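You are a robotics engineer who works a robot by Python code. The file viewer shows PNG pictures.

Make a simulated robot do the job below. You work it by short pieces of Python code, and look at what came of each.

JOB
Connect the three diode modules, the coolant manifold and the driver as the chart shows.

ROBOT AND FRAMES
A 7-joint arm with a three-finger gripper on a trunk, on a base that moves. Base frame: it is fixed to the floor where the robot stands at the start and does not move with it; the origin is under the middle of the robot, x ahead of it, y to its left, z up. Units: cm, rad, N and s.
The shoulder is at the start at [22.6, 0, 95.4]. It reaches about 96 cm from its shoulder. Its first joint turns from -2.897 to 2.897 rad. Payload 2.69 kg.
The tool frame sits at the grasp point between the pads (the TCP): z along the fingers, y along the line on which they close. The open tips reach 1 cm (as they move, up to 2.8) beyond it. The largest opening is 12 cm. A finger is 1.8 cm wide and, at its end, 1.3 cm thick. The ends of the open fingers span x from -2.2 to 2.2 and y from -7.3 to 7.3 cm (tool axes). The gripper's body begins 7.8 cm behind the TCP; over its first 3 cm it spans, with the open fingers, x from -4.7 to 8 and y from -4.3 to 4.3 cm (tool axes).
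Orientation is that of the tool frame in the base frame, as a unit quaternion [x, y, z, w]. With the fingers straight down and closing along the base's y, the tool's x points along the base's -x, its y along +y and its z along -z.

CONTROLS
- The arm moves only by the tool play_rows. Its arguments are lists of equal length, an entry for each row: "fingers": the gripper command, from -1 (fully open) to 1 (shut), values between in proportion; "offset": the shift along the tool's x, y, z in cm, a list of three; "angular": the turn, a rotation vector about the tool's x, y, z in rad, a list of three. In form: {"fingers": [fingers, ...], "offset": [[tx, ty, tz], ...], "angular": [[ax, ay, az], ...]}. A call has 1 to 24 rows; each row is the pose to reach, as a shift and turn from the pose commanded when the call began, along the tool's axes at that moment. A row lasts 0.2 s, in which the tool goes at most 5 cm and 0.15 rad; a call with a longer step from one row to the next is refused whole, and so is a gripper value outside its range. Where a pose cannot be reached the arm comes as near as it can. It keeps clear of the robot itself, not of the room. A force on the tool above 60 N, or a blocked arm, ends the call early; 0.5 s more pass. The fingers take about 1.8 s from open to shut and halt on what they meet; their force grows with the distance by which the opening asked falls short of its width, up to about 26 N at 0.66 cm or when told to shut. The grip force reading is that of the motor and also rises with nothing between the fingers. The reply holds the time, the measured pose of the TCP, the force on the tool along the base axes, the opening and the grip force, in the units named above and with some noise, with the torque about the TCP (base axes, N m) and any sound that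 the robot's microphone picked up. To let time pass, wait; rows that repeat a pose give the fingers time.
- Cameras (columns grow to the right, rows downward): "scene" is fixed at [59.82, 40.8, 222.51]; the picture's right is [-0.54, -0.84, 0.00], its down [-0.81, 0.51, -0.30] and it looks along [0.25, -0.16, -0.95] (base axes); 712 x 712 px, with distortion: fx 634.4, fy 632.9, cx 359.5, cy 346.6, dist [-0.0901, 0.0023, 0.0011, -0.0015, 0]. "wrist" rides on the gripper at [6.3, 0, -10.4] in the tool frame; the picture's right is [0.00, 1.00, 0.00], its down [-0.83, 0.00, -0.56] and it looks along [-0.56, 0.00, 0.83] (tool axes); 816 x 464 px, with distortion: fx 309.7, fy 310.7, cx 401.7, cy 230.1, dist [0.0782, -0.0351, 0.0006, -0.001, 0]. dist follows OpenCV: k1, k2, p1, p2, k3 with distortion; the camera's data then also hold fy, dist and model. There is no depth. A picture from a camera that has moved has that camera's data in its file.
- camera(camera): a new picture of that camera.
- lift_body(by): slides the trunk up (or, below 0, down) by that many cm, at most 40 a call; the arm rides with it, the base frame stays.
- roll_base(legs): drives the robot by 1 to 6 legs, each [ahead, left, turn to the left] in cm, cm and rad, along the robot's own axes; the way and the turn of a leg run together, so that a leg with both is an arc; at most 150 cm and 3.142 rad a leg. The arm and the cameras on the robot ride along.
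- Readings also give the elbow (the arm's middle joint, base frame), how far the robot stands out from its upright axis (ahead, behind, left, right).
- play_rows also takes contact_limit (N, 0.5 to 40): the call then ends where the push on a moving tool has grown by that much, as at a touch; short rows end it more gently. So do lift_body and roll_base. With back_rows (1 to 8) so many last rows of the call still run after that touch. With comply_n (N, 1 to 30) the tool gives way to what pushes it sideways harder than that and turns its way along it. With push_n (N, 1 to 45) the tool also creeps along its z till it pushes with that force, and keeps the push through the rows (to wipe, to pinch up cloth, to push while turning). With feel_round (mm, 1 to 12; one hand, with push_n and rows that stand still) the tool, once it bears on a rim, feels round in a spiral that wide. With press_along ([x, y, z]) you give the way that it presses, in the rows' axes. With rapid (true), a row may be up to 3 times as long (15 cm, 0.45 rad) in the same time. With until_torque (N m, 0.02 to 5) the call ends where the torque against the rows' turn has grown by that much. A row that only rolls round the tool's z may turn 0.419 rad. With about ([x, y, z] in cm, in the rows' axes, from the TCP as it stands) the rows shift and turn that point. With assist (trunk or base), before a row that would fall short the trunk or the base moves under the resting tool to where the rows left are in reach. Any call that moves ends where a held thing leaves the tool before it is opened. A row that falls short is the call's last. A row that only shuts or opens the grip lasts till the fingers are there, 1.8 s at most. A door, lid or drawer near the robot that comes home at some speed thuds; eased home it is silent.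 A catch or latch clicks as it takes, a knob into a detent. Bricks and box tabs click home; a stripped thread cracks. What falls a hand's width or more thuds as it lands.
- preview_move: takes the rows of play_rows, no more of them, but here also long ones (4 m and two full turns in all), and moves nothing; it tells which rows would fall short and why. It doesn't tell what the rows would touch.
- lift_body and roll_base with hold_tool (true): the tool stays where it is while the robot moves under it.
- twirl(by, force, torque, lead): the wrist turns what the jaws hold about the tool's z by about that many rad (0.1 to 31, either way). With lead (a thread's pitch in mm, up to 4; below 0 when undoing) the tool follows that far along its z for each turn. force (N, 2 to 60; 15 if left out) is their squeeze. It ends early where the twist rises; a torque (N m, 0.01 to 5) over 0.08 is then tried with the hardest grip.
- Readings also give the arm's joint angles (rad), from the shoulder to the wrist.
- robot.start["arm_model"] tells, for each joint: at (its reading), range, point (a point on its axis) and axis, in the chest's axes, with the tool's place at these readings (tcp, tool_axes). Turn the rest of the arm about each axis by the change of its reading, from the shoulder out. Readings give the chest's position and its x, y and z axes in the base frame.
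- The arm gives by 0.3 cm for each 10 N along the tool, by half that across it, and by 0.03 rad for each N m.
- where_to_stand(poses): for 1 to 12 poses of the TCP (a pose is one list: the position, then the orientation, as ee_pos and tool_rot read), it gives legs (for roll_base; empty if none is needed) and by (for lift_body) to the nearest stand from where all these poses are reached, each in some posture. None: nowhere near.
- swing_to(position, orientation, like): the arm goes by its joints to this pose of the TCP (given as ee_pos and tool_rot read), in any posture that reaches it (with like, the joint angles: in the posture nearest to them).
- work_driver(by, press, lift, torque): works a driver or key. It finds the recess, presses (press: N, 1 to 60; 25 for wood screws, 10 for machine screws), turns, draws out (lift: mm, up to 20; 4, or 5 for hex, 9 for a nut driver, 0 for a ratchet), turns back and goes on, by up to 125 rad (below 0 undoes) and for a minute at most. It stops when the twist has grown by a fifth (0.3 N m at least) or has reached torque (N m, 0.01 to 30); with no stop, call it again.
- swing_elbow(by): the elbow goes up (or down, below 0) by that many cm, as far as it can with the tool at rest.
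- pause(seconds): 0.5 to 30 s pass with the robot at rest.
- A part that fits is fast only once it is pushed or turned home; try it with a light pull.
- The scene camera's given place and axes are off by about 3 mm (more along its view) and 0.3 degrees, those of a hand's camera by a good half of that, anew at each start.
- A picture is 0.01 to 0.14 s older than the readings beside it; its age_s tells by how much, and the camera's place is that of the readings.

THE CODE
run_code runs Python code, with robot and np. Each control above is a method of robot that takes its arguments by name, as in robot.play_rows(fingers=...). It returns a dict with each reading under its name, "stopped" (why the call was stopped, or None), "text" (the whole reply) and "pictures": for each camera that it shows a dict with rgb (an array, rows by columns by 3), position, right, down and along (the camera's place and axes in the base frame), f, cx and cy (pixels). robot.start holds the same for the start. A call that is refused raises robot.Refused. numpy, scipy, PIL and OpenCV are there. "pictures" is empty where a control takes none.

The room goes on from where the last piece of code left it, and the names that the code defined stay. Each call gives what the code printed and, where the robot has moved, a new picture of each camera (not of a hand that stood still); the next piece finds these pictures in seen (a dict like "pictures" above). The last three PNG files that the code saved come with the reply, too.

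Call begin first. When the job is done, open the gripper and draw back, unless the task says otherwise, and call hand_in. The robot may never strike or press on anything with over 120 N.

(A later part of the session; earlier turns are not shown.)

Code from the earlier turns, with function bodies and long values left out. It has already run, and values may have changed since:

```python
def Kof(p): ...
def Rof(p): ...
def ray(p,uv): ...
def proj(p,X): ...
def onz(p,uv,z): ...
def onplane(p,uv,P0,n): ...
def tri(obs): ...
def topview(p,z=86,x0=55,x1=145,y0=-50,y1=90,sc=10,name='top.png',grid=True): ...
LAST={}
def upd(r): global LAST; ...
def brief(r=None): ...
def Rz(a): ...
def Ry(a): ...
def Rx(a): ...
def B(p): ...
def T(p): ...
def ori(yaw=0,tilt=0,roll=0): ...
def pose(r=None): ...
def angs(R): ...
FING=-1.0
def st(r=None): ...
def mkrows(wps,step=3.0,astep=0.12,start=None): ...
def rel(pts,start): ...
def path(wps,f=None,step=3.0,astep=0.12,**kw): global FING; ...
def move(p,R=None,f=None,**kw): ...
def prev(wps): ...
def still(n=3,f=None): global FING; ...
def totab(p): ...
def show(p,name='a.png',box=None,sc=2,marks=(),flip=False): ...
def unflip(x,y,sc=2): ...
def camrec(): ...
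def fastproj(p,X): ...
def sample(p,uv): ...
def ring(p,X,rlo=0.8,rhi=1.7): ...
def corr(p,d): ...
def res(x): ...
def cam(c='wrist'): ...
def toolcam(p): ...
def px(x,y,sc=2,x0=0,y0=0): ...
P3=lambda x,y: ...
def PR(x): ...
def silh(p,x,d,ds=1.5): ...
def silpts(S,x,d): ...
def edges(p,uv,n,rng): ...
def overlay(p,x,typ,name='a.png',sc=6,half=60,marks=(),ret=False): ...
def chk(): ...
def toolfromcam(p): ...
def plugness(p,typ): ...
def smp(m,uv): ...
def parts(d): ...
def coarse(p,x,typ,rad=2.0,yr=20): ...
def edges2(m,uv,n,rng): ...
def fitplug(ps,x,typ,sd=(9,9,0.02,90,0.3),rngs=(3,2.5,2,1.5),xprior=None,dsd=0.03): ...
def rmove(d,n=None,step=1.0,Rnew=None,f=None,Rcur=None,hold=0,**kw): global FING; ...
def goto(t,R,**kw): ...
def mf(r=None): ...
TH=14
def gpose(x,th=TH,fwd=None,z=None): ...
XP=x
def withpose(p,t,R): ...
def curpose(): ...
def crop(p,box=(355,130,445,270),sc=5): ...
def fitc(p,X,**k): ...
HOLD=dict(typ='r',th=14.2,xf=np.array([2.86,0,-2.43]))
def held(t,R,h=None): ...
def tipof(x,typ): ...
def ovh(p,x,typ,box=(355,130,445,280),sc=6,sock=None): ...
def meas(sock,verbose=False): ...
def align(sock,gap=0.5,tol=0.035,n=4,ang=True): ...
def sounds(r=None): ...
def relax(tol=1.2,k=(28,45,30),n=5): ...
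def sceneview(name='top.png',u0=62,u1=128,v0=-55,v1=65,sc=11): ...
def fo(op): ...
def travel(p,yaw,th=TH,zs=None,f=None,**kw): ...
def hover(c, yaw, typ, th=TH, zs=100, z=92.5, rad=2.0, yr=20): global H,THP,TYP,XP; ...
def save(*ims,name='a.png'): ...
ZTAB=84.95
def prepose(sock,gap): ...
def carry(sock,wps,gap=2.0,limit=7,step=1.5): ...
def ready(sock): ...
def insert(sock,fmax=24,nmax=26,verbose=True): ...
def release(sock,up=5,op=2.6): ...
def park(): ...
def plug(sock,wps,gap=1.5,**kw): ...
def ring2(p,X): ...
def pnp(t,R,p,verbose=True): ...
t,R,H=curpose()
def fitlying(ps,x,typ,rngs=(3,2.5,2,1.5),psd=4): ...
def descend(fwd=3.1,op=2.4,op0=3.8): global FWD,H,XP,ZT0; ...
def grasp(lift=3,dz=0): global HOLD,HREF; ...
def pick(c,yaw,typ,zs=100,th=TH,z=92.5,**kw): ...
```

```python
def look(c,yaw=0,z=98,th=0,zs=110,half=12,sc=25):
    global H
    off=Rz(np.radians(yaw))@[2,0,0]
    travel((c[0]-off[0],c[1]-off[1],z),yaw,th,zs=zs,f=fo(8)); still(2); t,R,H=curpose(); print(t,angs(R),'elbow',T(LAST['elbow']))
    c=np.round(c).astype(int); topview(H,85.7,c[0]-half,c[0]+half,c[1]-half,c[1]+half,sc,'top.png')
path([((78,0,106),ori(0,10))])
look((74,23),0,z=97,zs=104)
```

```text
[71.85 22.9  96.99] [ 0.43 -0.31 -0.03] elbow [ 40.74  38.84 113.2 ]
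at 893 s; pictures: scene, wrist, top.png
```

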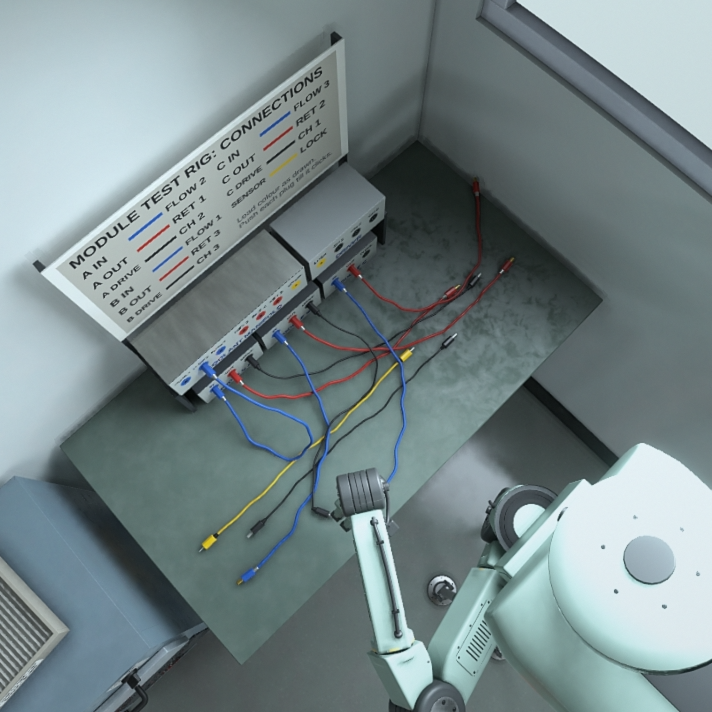

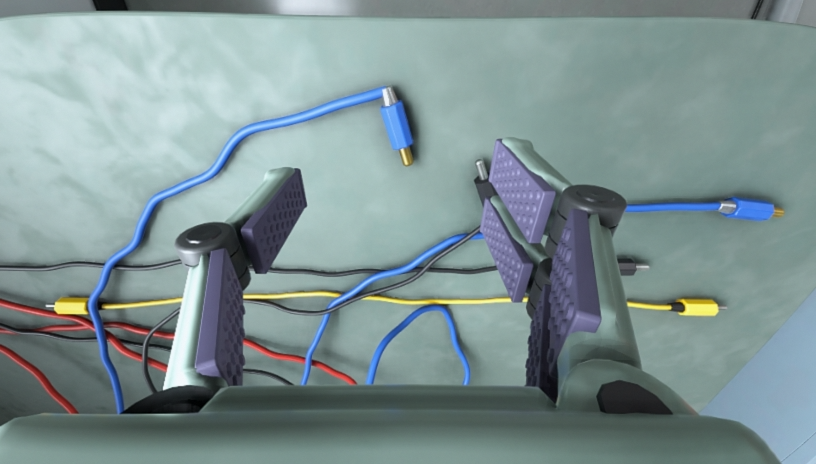

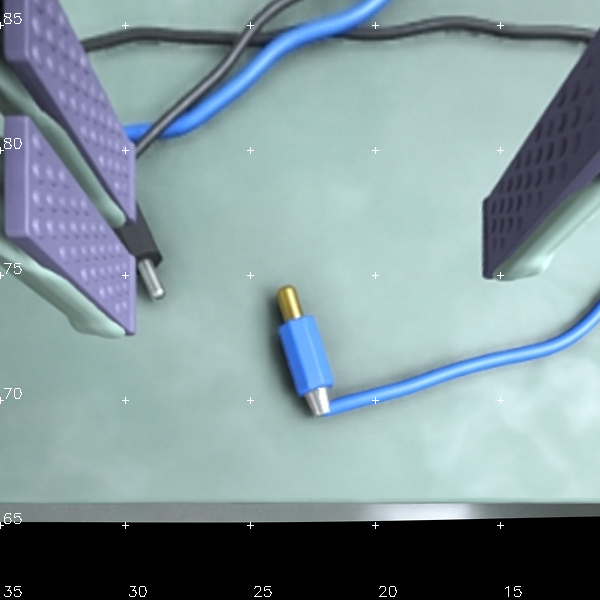

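```python
def base(du=0,dv=0,**kw):
    r=upd(robot.roll_base(legs=[[du,dv,0]],**kw)); print('base',T(r['robot x, y, heading'][:2]+[0]),r['robot x, y, heading'][2],r['stopped'],pose()[0])
move((82,23,100),ori(10,5)); base(-8)
pick((71.8,22.75),14,'b',zs=97); st()
```

```text
base [17.72  5.13  0.  ] 0.205 None [74.21 22.99 99.86]
hover [73.1  23.24 85.7  16.66 -0.01  0.  ] 0.6 [0.95 1.54 2.75] elbow [ 34.81  39.21 112.7 ]
hover [73.09 23.24 85.7  16.64 -0.85  0.  ] [0.95 1.54] low [72.95 23.21 85.7  16.53 -1.79  0.  ] [0.97 1.53]
touch z 88.27 expected 88.27 [0.22 0.16 2.33] [ 0.03  0.08 -0.02]
grasp 1.48 1.48 25.7 [-0.35  0.44 -0.24] [] {'typ': 'b', 'th': np.float64(13.92024654537504), 'xf': array([ 3.1 , -0.04, -2.58]), 'pitch': np.float64(-1.3197936027891761)}
t 910.7 uvz [70.05 22.26 91.36] yaw,tilt,roll [16.52 13.96 -0.05] F [0.33 0.14 0.  ] open 1.48 gf 25.7 
   j [-1.859, 1.836, 1.246, 2.443, -1.794, -1.419, -0.925] elb [ 33.56  39.36 112.92] stop: None
   >> ['mean force: [-0.43, 0.36, -0.24]', "joints allow a turn about the tool's z of: [3.84, -1.047]"]
at 911 s; pictures: scene, wrist, a.png
```

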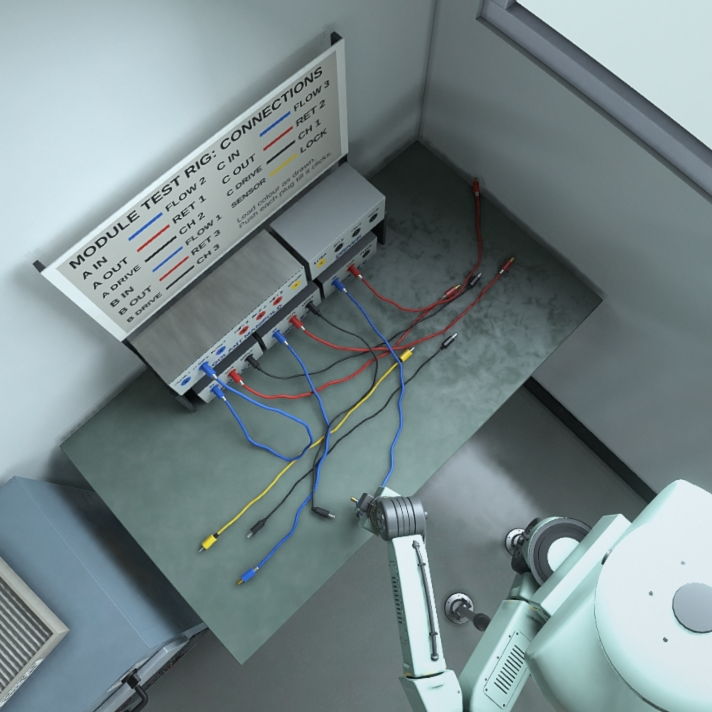

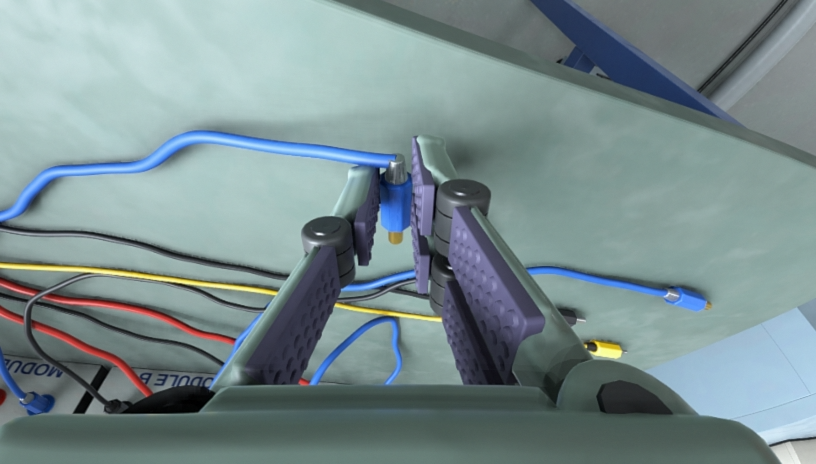

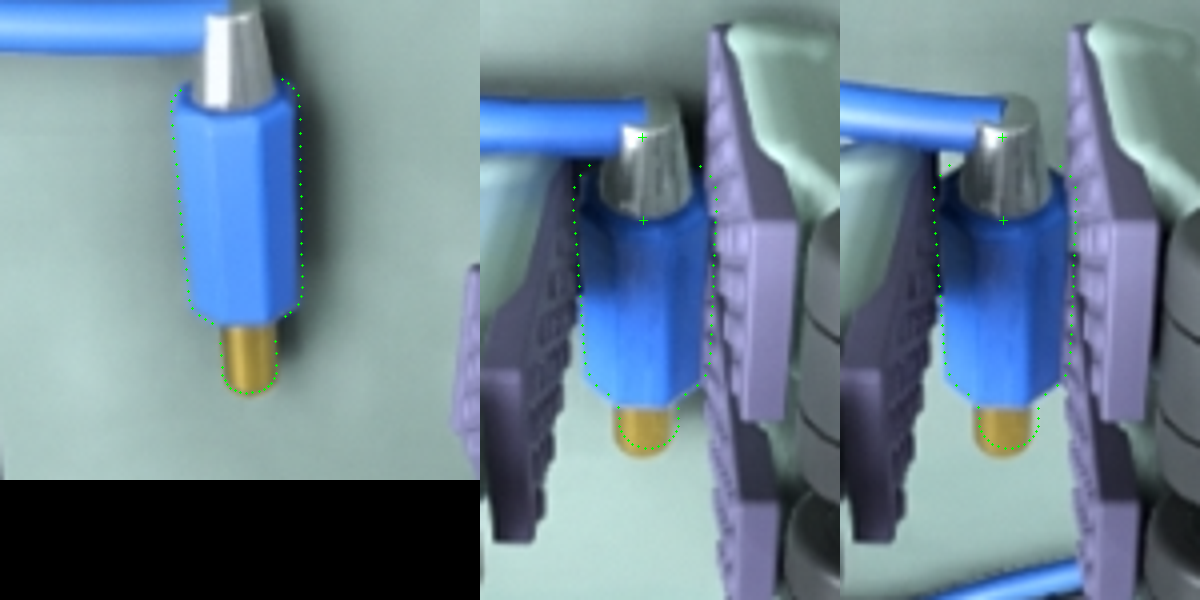

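```python
HOLD['xf'][:2]=[3.17,-0.08]; HOLD['pitch']=0; HOLD['yaw']=-0.7
path([((73,21,100),ori(16,14)),((82,20,107),ori(14,14))],step=1.5,contact_limit=5); base(8)
if carry('F3',[(97,21,110,8),(104.5,22.85,110,0)],gap=1.5): save(ready('F3'))
```

```text
base [25.62  5.08  0.  ] 0.208 None [ 89.98  20.08 106.86]
carried [105.74  22.78 107.03] [-0.1  13.99  0.23] [-0.13 -0.14 -0.52] 1.48 elbow [ 67.88  32.08 116.03]
  err [-1.53 -0.06  0.03] yaw,pitch [-0.45  0.03]
  err [-0.46  0.01  0.  ] yaw,pitch [ 0.06 -0.01]
at 931 s; pictures: scene, wrist, a.png
```

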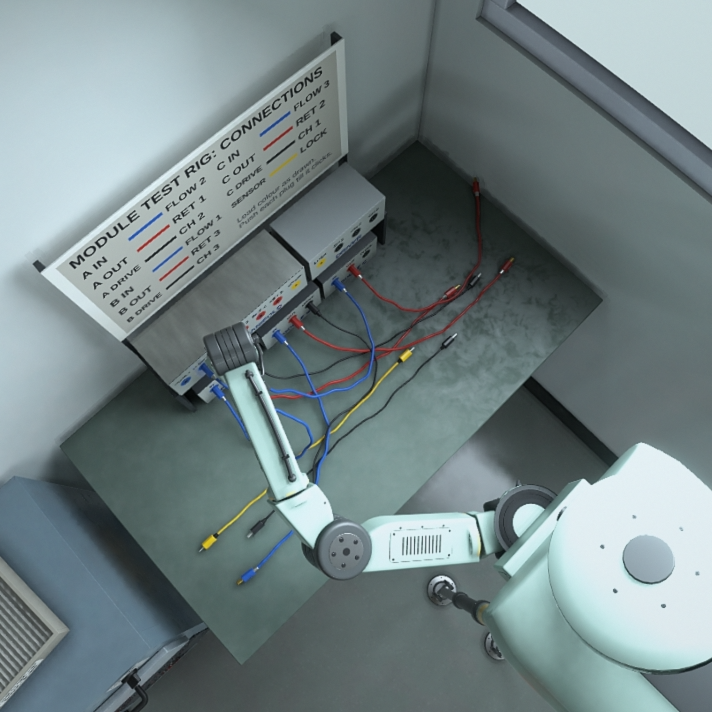

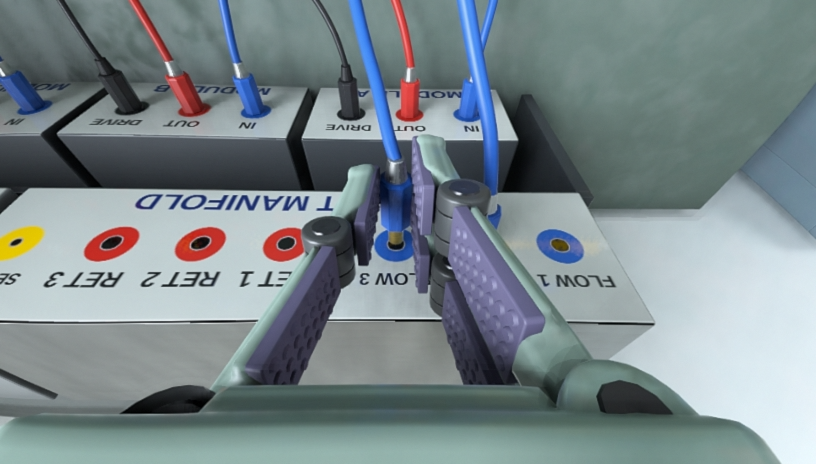

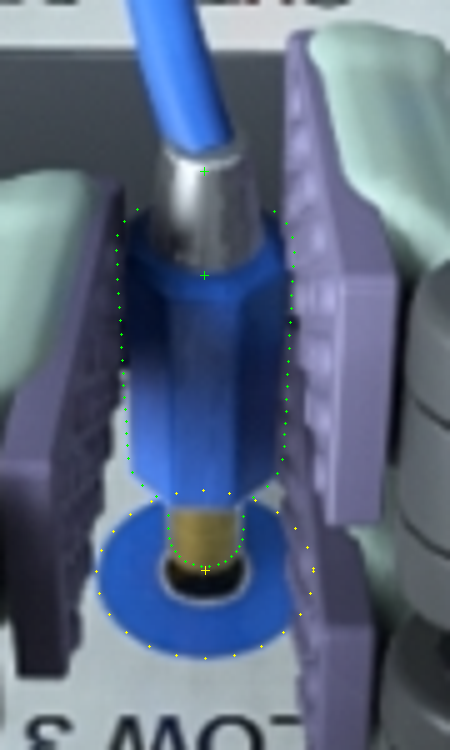

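```python
if insert('F3'):
    a=release('F3'); travel((92,-10,112),-10,14,zs=112,f=fo(4))
    wps=[((93,-30,104),ori(-40,10)),((95,-38,96),ori(-47,10))]; prev(wps+[((97,-40.5,88.3),ori(-47,10))]); path(wps); still(2); st()
    t,R,H=curpose(); topview(H,85.4,85,113,-56,-28,25,'top.png')
```

```text
-0.17:1/0.3/-0.3 -0.03:0/0.3/-0.3 0.19:1/-0.4/-1.4 0.26:3/-0.1/-0.8 0.31:4/0.4/-0.6 0.41:6/0.1/-0.7 0.62:4/-0.1/-1.1 0.73:5/-1.3/0.4 0.79:8/-1.0/0.5 0.86:11/-1.0/0.5 0.92:13/0.5/0.0 0.98:16/-0.3/-0.1 1.24:12/0.2/-0.5['heard: snap'] 1.39:12/0.2/0.0 1.39:17/-0.8/-1.1
INSERT F3 snapped err [ 1.39  0.02 -0.01] T [-0.03  0.38  0.01]
pull test [4.35 0.26 0.15] depth 1.4 -> 1.39 []
released []
every row is in reach
t 967.3 uvz [ 94.82 -37.99  96.01] yaw,tilt,roll [-47.24  10.12   0.01] F [ 0.88 -0.69 -0.1 ] open 4.0 gf 0.0 
   j [0.079, 1.82, 1.435, 1.292, -1.682, -1.618, -0.565] elb [ 82.38  -0.9  111.65] stop: None
   >> ['mean force: [-0.45, 0.02, -0.3]', "joints allow a turn about the tool's z of: [3.491, -2.443]"]
at 967 s; pictures: scene, wrist, top.png
```

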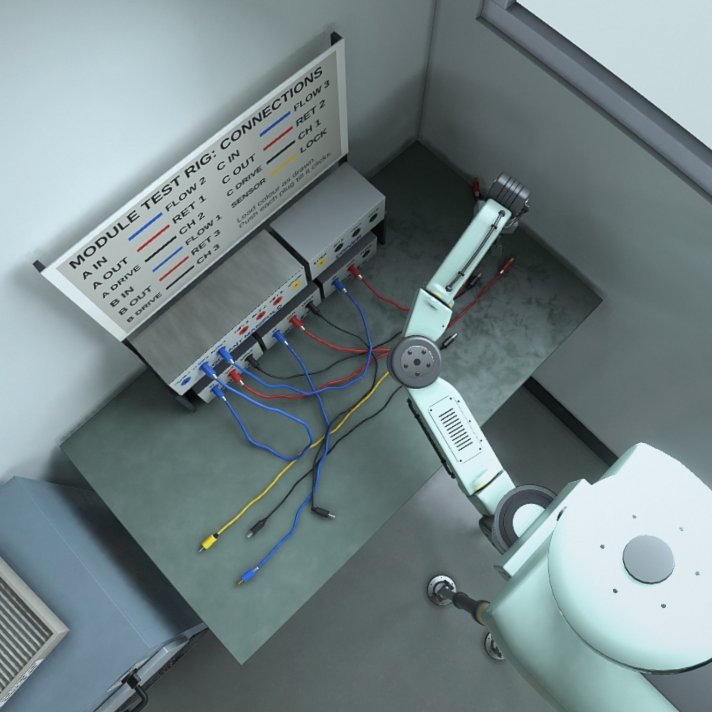

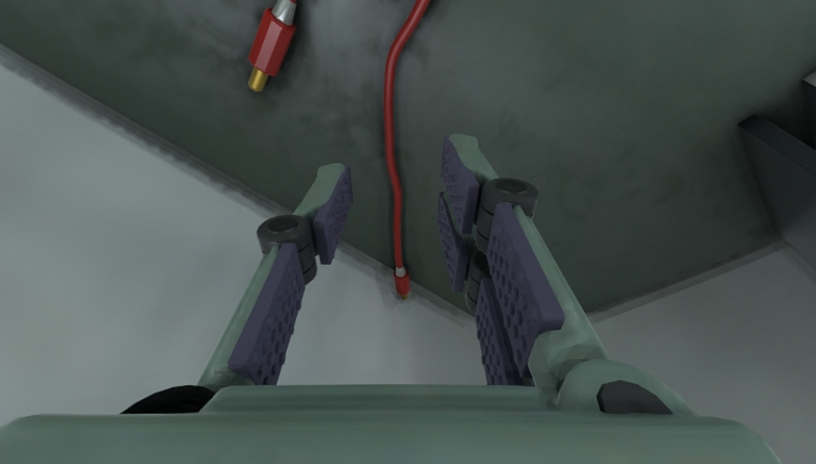

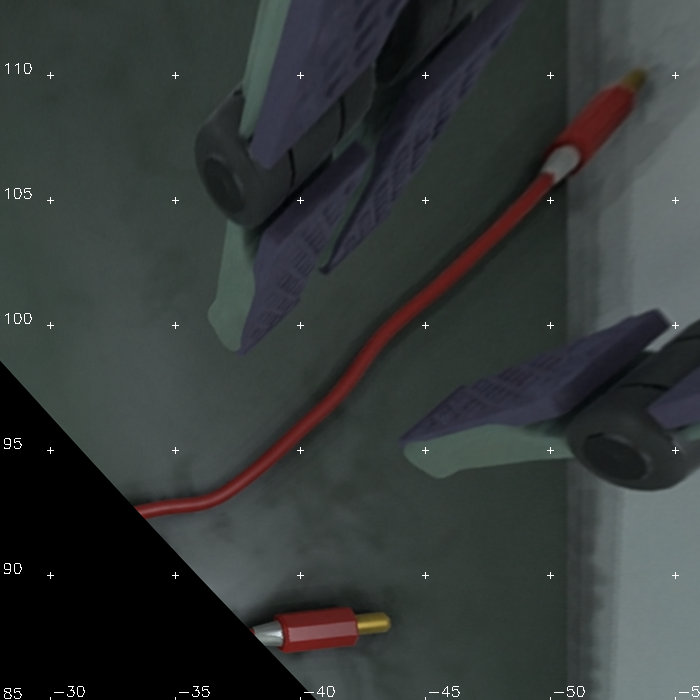

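```python
def griphose(c,yaw,op0=2.5):
    goto((c[0],c[1],91),ori(yaw,0),f=fo(op0),hold=2); goto((c[0],c[1],88.3),ori(yaw,0),step=0.4,contact_limit=4)
    for i in range(8):
        rmove([0,0,-0.1],hold=4); F=mf()
        if F[2]>1.3: break
    print('touch',pose()[0],F); rmove([0,0,min(F[2]/22,0.3)+0.05],hold=2); still(5,f=fo(0.25)); print('open',LAST['opening'],LAST['gripper_force'])
griphose((97.5,-41.7),-44)
path([((96.5,-40.5,91),ori(-46,0)),((90,-34,98),ori(-75,0))],step=0.8,astep=0.06,contact_limit=4); still(3); st()
wps=[((76,-21,101),ori(-140,0)),((74,-3,101),ori(-190,0)),((80,12,99),ori(-230,0)),((80,13,90),ori(-235,0))]; prev(wps)
```

```text
touch [ 97.61 -41.85  87.69] [ 0.21 -0.36  1.6 ]
open 0.55 13.0
t 989.8 uvz [ 90.02 -34.04  98.09] yaw,tilt,roll [-74.7    0.2    0.12] F [-0.2  -0.47  0.1 ] open 0.57 gf 12.5 
   j [0.049, 1.841, 1.377, 1.361, -1.799, -1.808, -0.154] elb [ 82.67  -0.01 112.46] stop: None
   >> ['mean force: [0.0, 0.22, -0.28]', "joints allow a turn about the tool's z of: [3.142, -2.967]"]
would fall short: row 12 (row 12: joint 6, 7 at its end (1 is at the shoulder); short by 3.5 cm and 0.035 rad; another posture of the arm reaches the last pose; with assist the robot looks for a place from which the rows are in reach)
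at 990 s; pictures: scene, wrist
```

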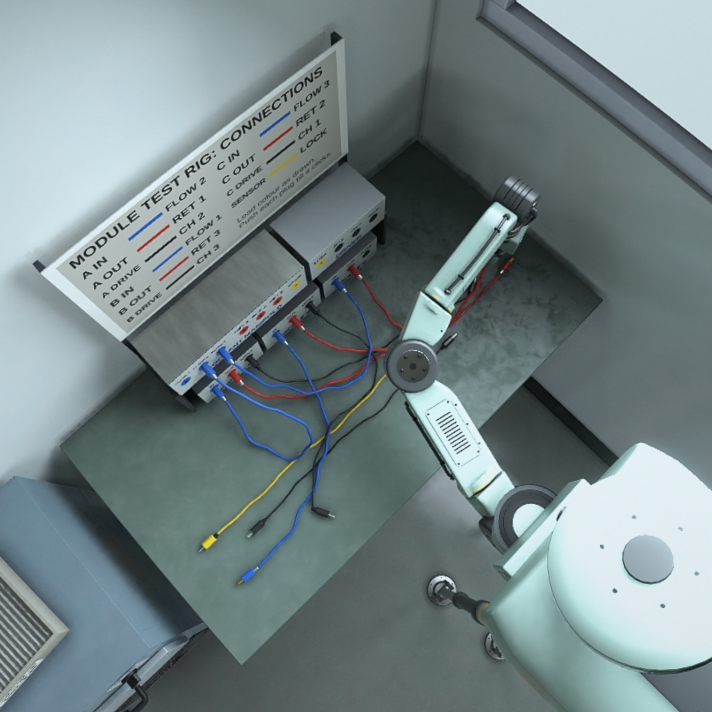

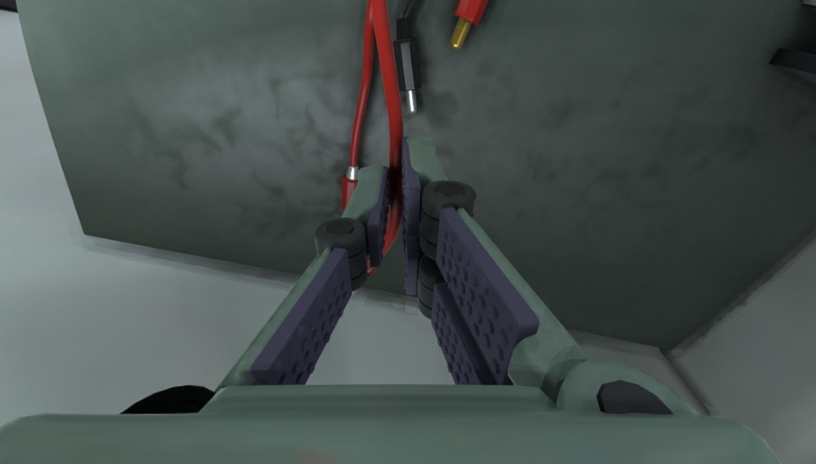

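```python
wps=[((78,-23,101),ori(-130,0)),((76,-6,101),ori(-178,0)),((81,8,99),ori(-210,0)),((83,9,93),ori(-214,0))]; prev(wps+[((83.5,8.5,90),ori(-216,0))])
path(wps[:2],step=1.0,astep=0.06,contact_limit=4); still(2); st(); prev(wps[2:]+[((83.5,8.5,90),ori(-216,0))])
```

```text
every row is in reach
t 1005.5 uvz [ 76.03  -6.   101.21] yaw,tilt,roll [-177.91   -0.23    0.03] F [-0.88  0.69 -0.7 ] open 0.57 gf 13.4 
   j [-0.836, 1.857, 0.983, 2.255, -2.175, -1.808, 1.531] elb [ 73.06  28.51 114.2 ] stop: None
   >> ['mean force: [0.16, -0.22, 0.27]', "joints allow a turn about the tool's z of: [1.571, -4.712]"]
every row is in reach
at 1006 s; pictures: scene, wrist
```

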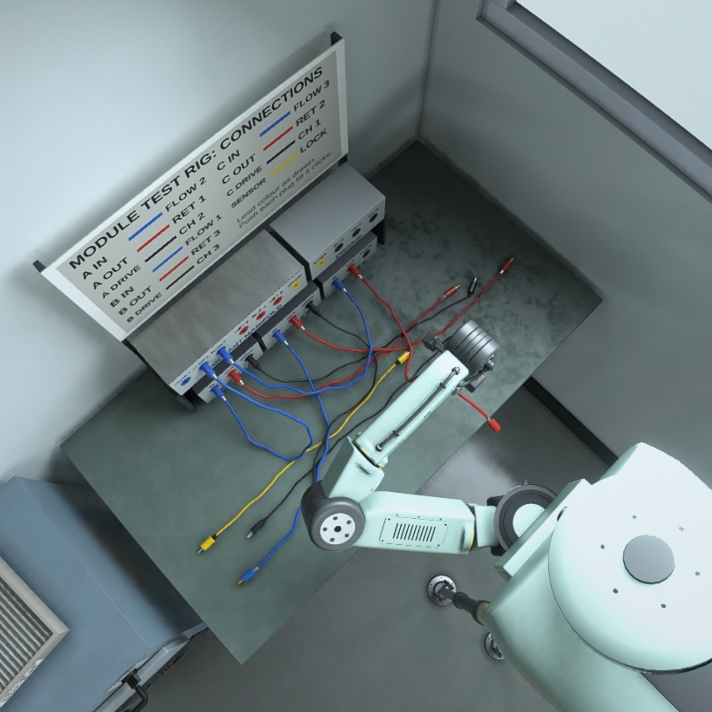

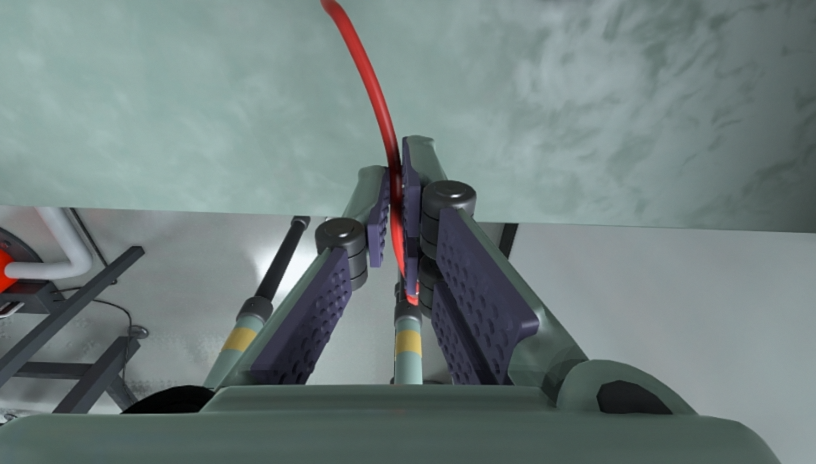

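```python
wps=[((80,7,98),ori(-210,0)),((81,10,93),ori(-225,0)),((81,9,89.3),ori(-232,0))]; prev(wps)
path(wps,step=0.8,astep=0.06,contact_limit=4); still(2); st()
if np.linalg.norm(pose()[0]-wps[-1][0])<0.6:
    still(4,f=fo(3)); rmove([0,0,7],step=1)
    path([((82,2,100),ori(-180,0)),((84,-8,103),ori(-90,5))]); still(2); S=sceneview(u0=60,v0=-30,v1=55,sc=13)
```

```text
every row is in reach
t 1016.9 uvz [80.86  9.12 89.23] yaw,tilt,roll [127.83   0.14   0.29] F [-0.12 -0.59 -0.9 ] open 0.5 gf 12.8 
   j [-1.271, 1.597, 1.257, 2.337, -1.817, -1.78, 2.958] elb [ 61.91  38.71 104.69] stop: None
   >> ['mean force: [-0.22, 0.03, -0.31]', "joints allow a turn about the tool's z of: [0.0, -2.967]"]
at 1026 s; pictures: scene, wrist, top.png
```

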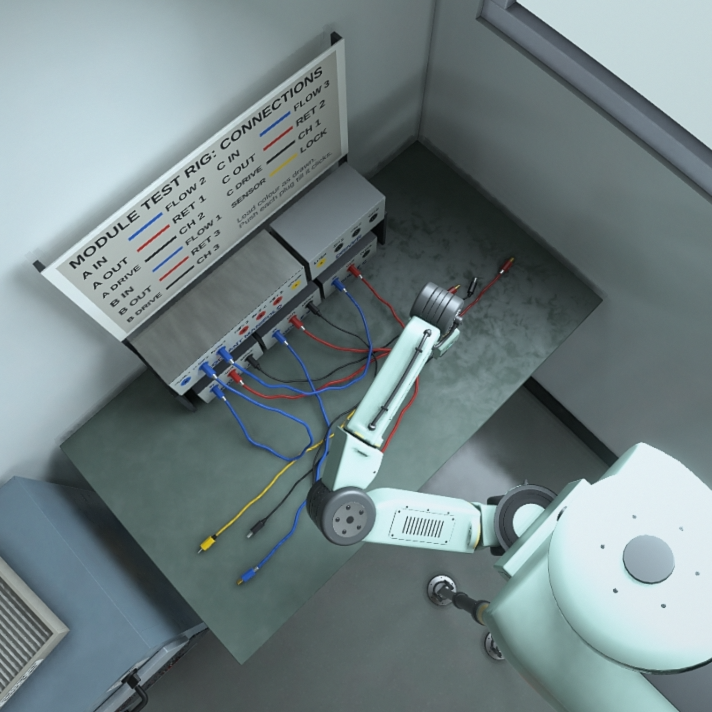

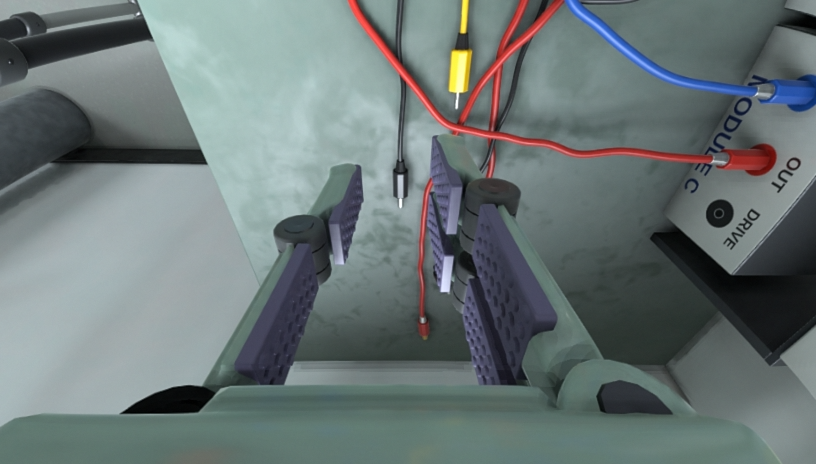

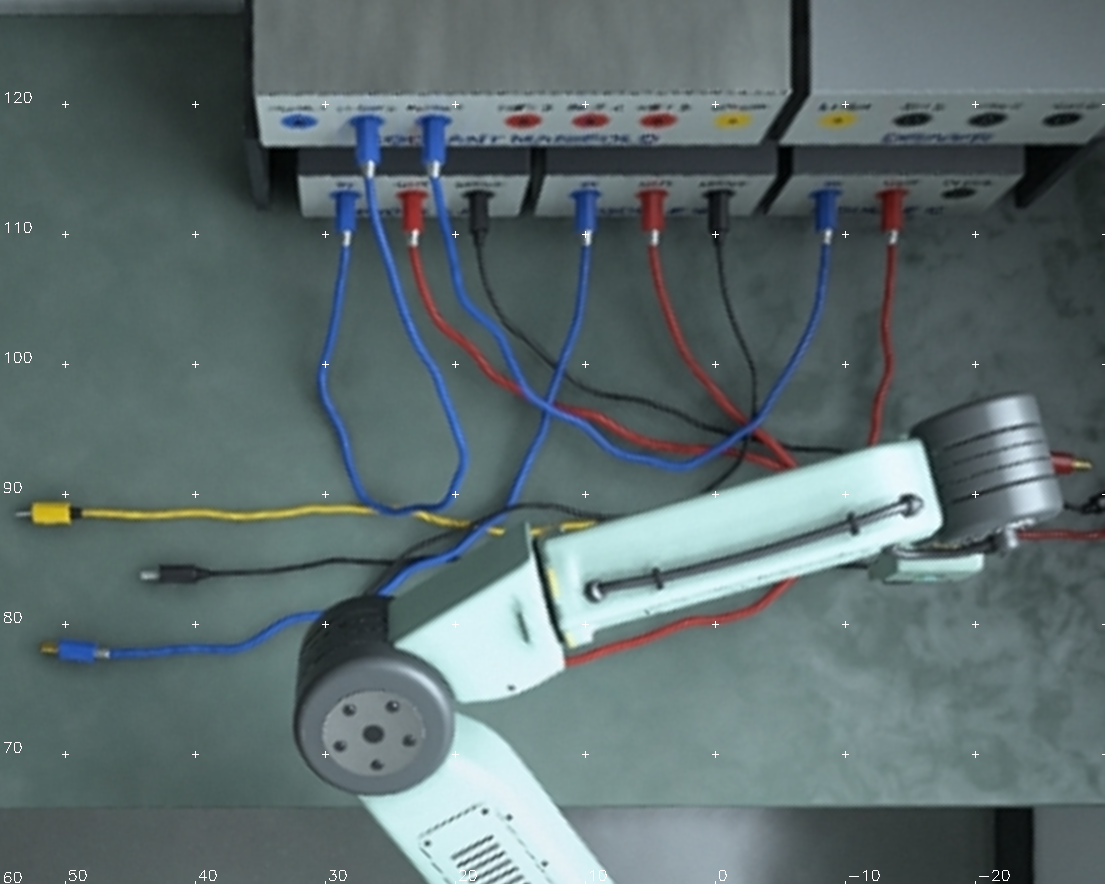

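```python
path([((86,0,104),ori(-30,5)),((86,10,103),ori(20,5))]); base(-6)
look((74,22),50,z=96,zs=101); st()
```

```text
base [19.63  5.26  0.  ] 0.204 None [ 79.97   9.96 103.07]
[72.75 20.52 95.93] [49.8   0.    0.08] elbow [ 42.42  39.66 113.67]
t 1033.2 uvz [72.79 20.54 96.  ] yaw,tilt,roll [49.62 -0.04  0.16] F [-0.83 -0.55  0.9 ] open 7.96 gf 0.0 
   j [-1.655, 1.857, 1.182, 2.227, -2.033, -1.689, -1.518] elb [ 42.42  39.66 113.67] stop: None
   >> ['mean force: [0.29, 0.37, -0.2]', "joints allow a turn about the tool's z of: [4.538, -0.524]"]
at 1033 s; pictures: scene, wrist, top.png
```

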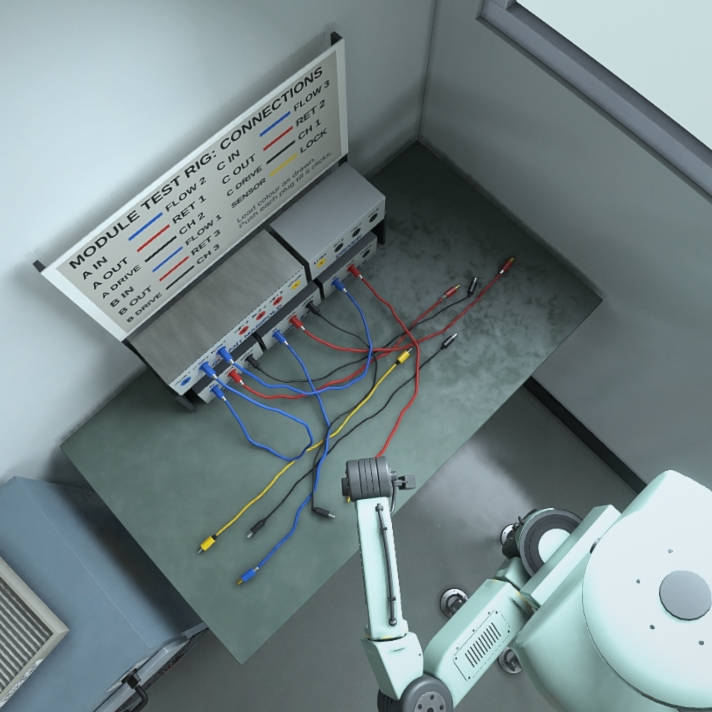

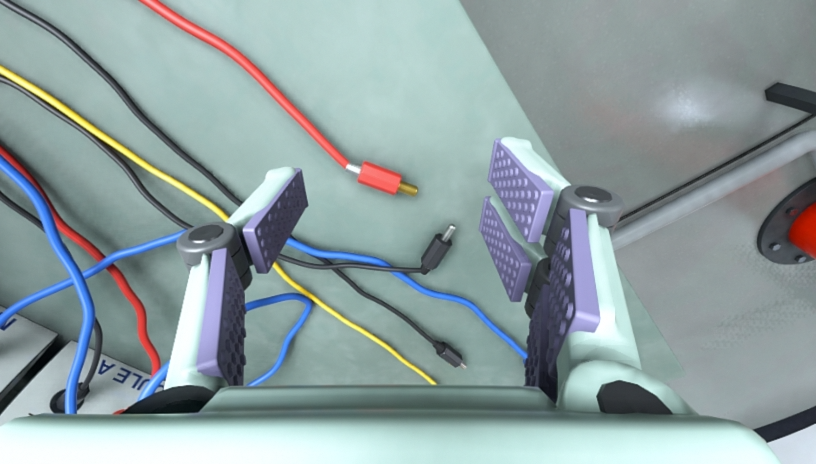

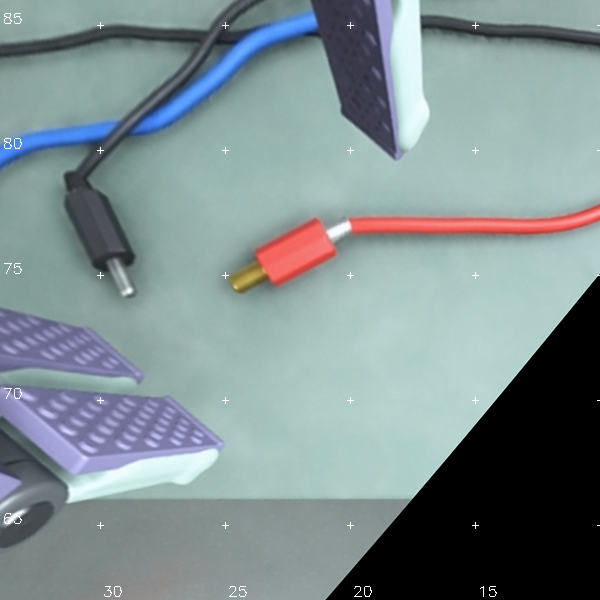

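```python
def canpick(c,yaw,zs=98,th=14):
    x=np.r_[c[0]+1.4*np.cos(np.radians(yaw)),c[1]+1.4*np.sin(np.radians(yaw)),85.7,yaw,0,0]; tp,Rp=gpose(x,th,3.1,88.2)
    t,R=pose(); a=angs(R); wps=[((t[0],t[1],max(t[2],zs)),R)]; n=max(1,int(np.ceil(abs(yaw-a[0])/60)))
    for i in range(1,n+1):
        s_=i/n; wps.append(((t[0]+(tp[0]-t[0])*s_,t[1]+(tp[1]-t[1])*s_,zs),ori(a[0]+(yaw-a[0])*s_,a[1]+(th-a[1])*s_)))
    wps.append((tp,Rp)); start=pose(); pts=mkrows(wps,8,0.3,start); o,an=rel(pts[:24],start)
    tx=robot.preview_move(fingers=[FING]*len(o),offset=o,angular=an)['text']; print(tx); return tx.startswith('every')
if canpick((75.9,22.2),119,96): pick((75.9,22.2),119,'r',zs=96); st()
```

```text
every row is in reach
hover [ 75.07  23.44  85.7  118.03   0.02   0.  ] 0.6 [0.96 1.49 2.75] elbow [ 49.18  37.85 115.74]
hover [ 75.07  23.44  85.7  118.02  -0.     0.  ] [0.96 1.49] low [ 75.1   23.4   85.7  117.9   -1.23   0.  ] [0.92 1.5 ]
touch z 88.3 expected 88.27 [-0.21  1.    2.96] [-0.01  0.03 -0.01]
grasp 1.47 1.47 26.3 [-0.16  0.15  0.06] [] {'typ': 'r', 'th': np.float64(13.936085501562056), 'xf': array([ 3.1 , -0.04, -2.58]), 'pitch': 0}
t 1050.8 uvz [76.6  20.62 91.37] yaw,tilt,roll [117.46  13.92  -0.1 ] F [-1.    1.12 -0.6 ] open 1.47 gf 26.3 
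   j [-1.417, 1.922, 1.41, 2.162, -1.869, -1.733, -2.803] elb [ 50.64  37.71 115.41] stop: None
   >> ['mean force: [-0.19, 0.11, 0.06]', "joints allow a turn about the tool's z of: [5.76, -0.175]"]
at 1051 s; pictures: scene, wrist, a.png
```

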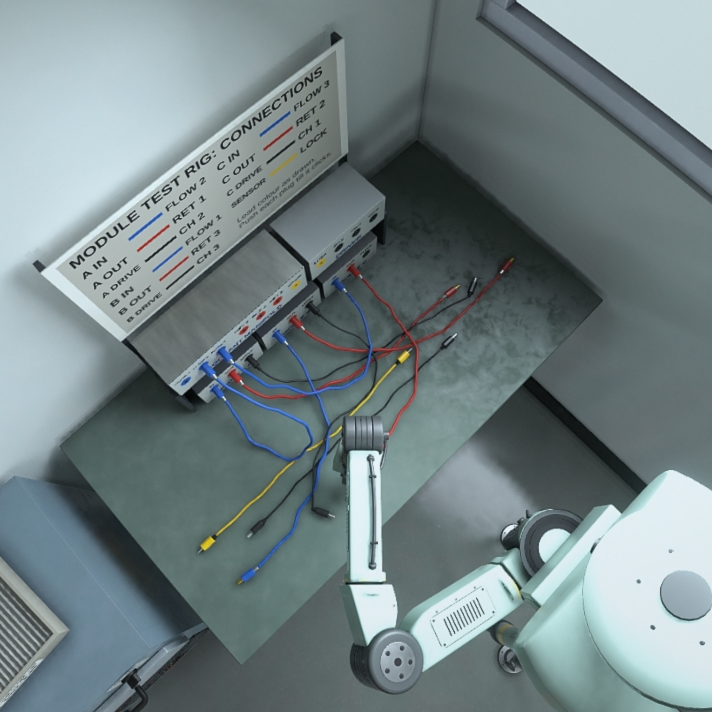

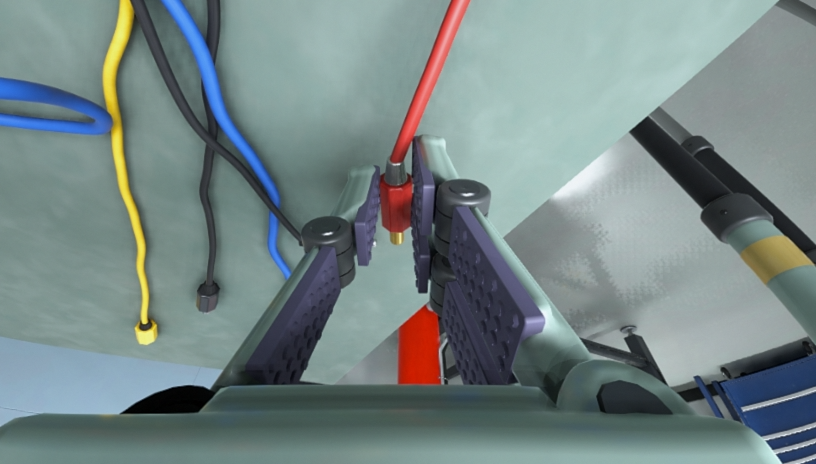

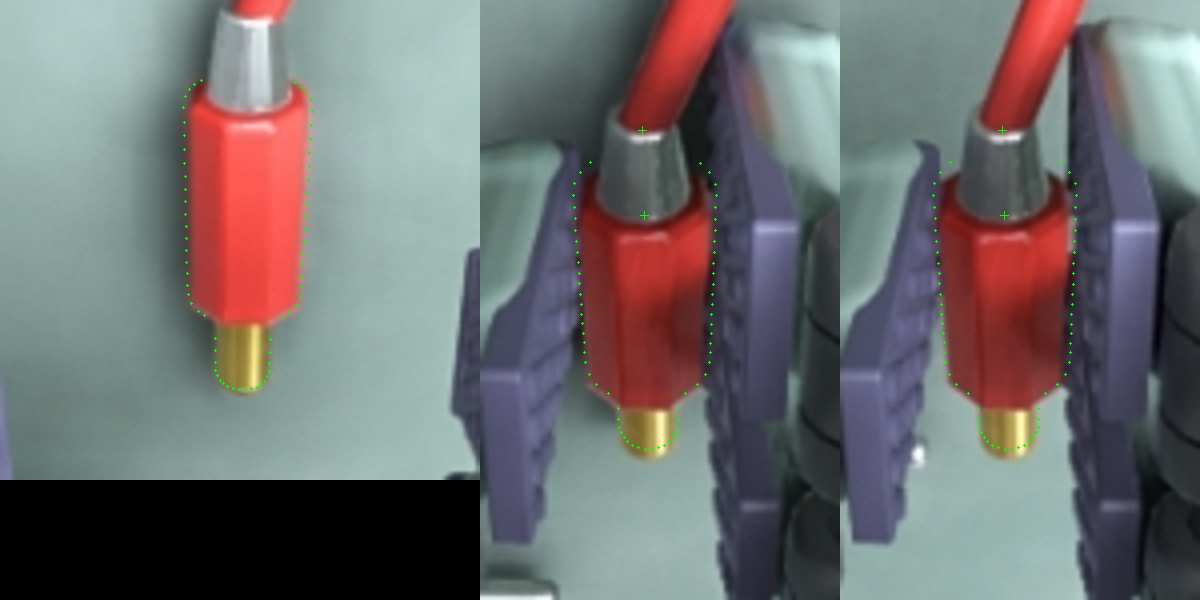

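```python
HOLD['xf'][0]=3.26
path([((78,19,99),ori(105,14)),((84,15,107),ori(65,14))],step=1.5,contact_limit=5); base(6)
if carry('R2',[(97,13,110,25),(104.5,12.4,110,0)],gap=1.5): save(ready('R2'))
```

```text
base [25.75  4.88  0.  ] 0.203 None [ 90.04  14.98 106.82]
carried [105.86  12.46 107.05] [ 0.25 14.11  0.17] [-0.1   0.23 -0.29] 1.53 elbow [ 72.54  29.2  113.72]
  err [-1.46  0.13  0.07] yaw,pitch [ 0.49 -0.07]
  err [-0.51  0.04 -0.01] yaw,pitch [ 0.48 -0.04]
  err [-0.52  0.04 -0.01] yaw,pitch [ 0.5  -0.06]
  err [-0.45 -0.03  0.08] yaw,pitch [ 0.48 -0.05]
at 1072 s; pictures: scene, wrist, a.png
```

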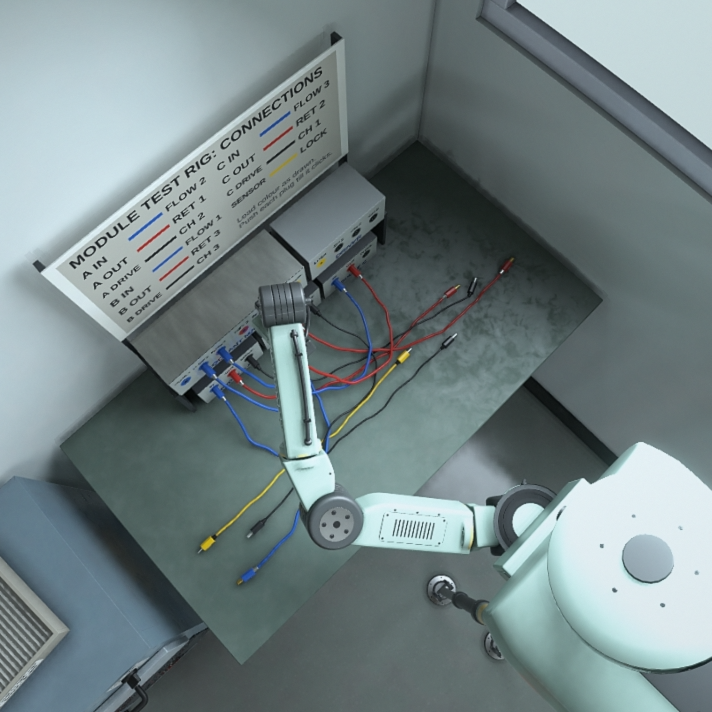

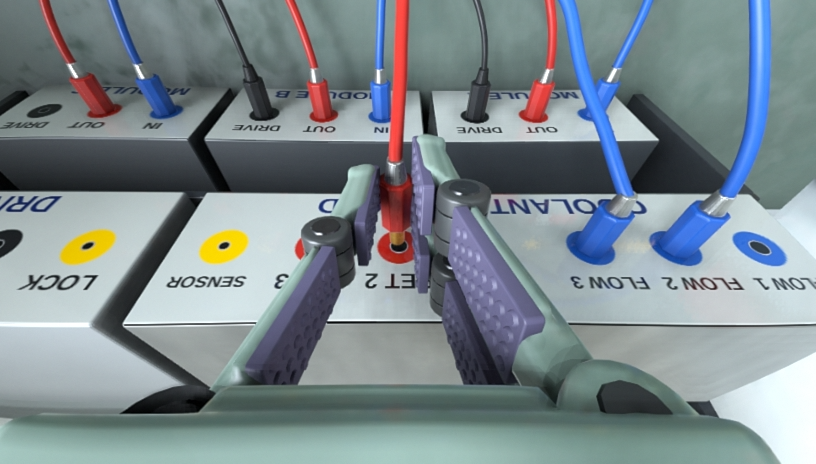

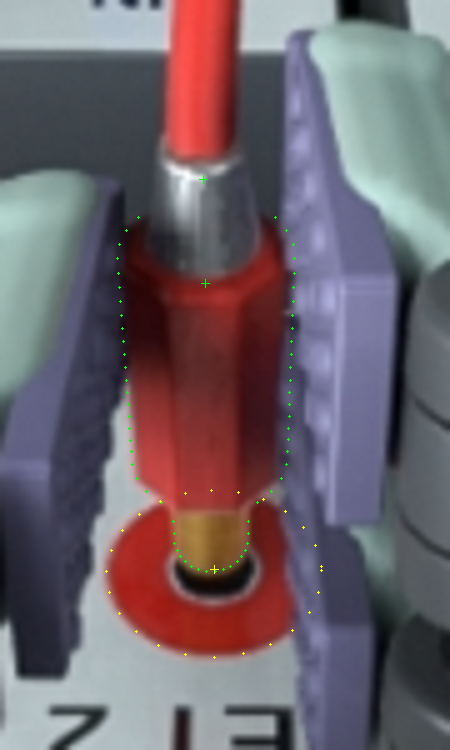

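```python
print(meas('R2')[4])
if insert('R2'):
    a=release('R2'); travel((88,-8,110),-30,14,zs=111,f=fo(4))
    pick((85.05,-16.5),-90,'k',zs=102); st()
```

```text
[-0.52 -0.09 -0.03]
-0.22:-0/-0.3/-0.0 -0.08:-0/-0.0/-0.1 0.06:-0/-0.1/0.3 0.19:1/-0.2/1.0 0.27:2/-0.1/0.3 0.40:5/0.1/-0.1 0.63:3/0.4/-0.2 0.70:4/0.2/-0.0 0.76:5/1.2/-0.1 0.83:8/1.5/-0.2 0.90:11/0.2/-1.0 0.96:13/-0.0/0.2 1.01:15/-0.1/0.4 1.34:12/-0.5/0.1['heard: snap'] 1.41:15/-0.2/0.4 1.41:19/0.8/-0.2
INSERT R2 snapped err [ 1.41  0.05 -0.01] T [0.05 0.42 0.06]
pull test [8.22 0.89 0.89] depth 1.42 -> 1.42 []
released []
hover [ 84.24 -18.07  85.7  -89.7    0.02   0.  ] 0.6 [0.93 1.45 2.75] elbow [ 79.45  23.12 103.62]
hover [ 84.24 -18.07  85.7  -89.7    0.     0.  ] [0.94 1.45] low [ 84.3  -18.08  85.7  -89.84   0.     0.  ] [0.91 1.45]
touch z 88.29 expected 88.27 [ 0.52 -0.46  2.65] [ 0.07 -0.06 -0.01]
grasp 1.48 1.48 25.8 [-0.01  0.3  -0.6 ] [] {'typ': 'k', 'th': np.float64(14.004665254660626), 'xf': array([ 3.1 , -0.04, -2.58]), 'pitch': 0}
t 1123.2 uvz [ 84.28 -14.95  91.15] yaw,tilt,roll [-89.89  14.09  -0.37] F [-0.28 -1.37 -0.8 ] open 1.48 gf 25.8 
   j [-0.648, 1.559, 1.204, 2.138, -1.784, -1.641, 0.052] elb [ 78.83  24.63 102.31] stop: None
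   >> ['mean force: [-0.07, 0.29, -0.6]', "joints allow a turn about the tool's z of: [2.967, -3.316]"]
at 1123 s; pictures: scene, wrist, a.png
```

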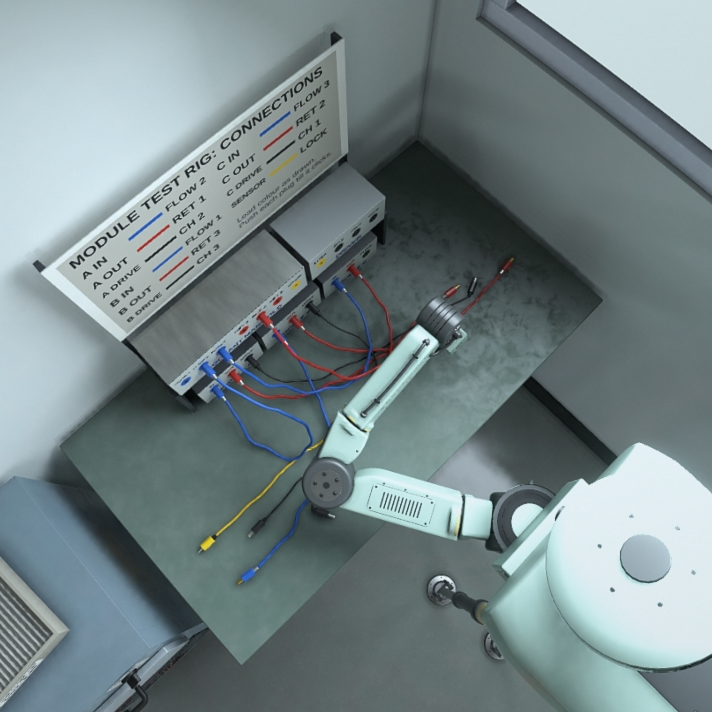

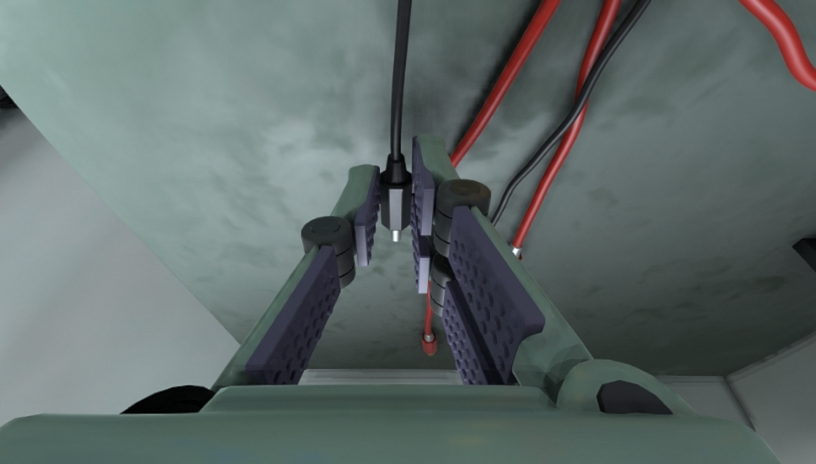

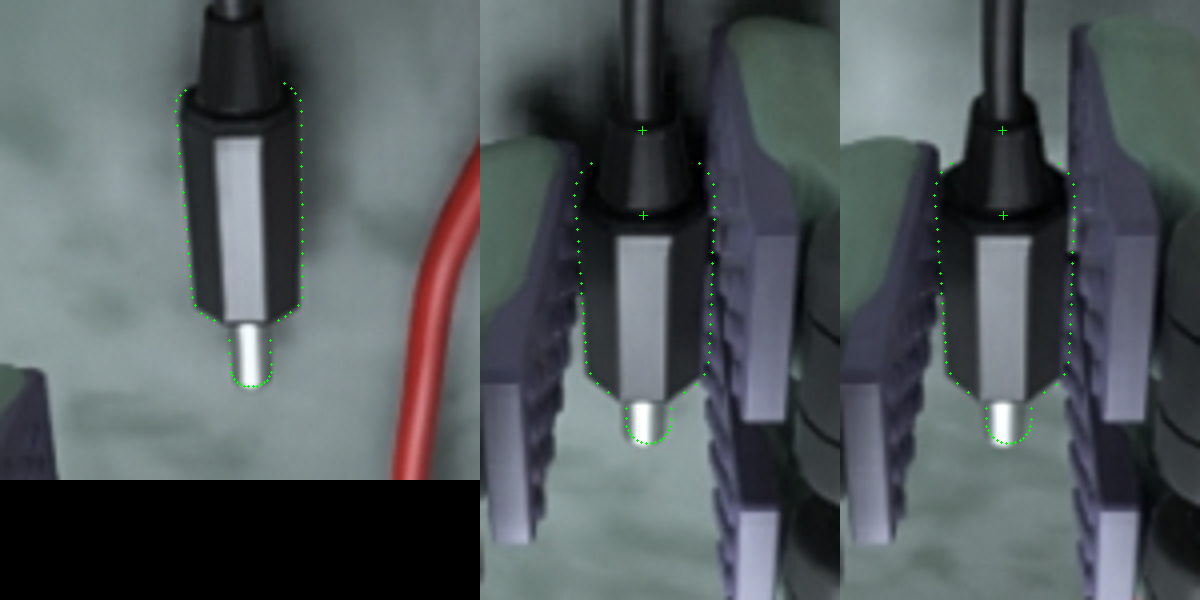

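```python
HOLD['xf'][:2]=[3.14,-0.07]; HOLD['yaw']=-0.5
rmove([0,0,3]); r=upd(robot.swing_elbow(by=14)); print(T(r['elbow']),r['joint angles'],r['stopped'])
if carry('C_DR',[(87,-18,96,-80),(95,-20,97,-45),(101,-18,96,-12),(104.5,-17.1,95,0)],gap=1.5): save(ready('C_DR'))
```

```text
[ 73.49  25.24 117.67] [-0.773, 2.023, 1.368, 2.103, -2.119, -1.267, 0.225] None
carried [105.89 -17.1   92.49] [-0.04 14.18 -0.26] [-0.06  0.29 -0.09] 1.48 elbow [ 81.88  14.26 110.83]
  err [-1.52  0.02 -0.03] yaw,pitch [-0.31  0.1 ]
  err [-0.53  0.03 -0.02] yaw,pitch [-0.36  0.1 ]
at 1138 s; pictures: scene, wrist, a.png
```

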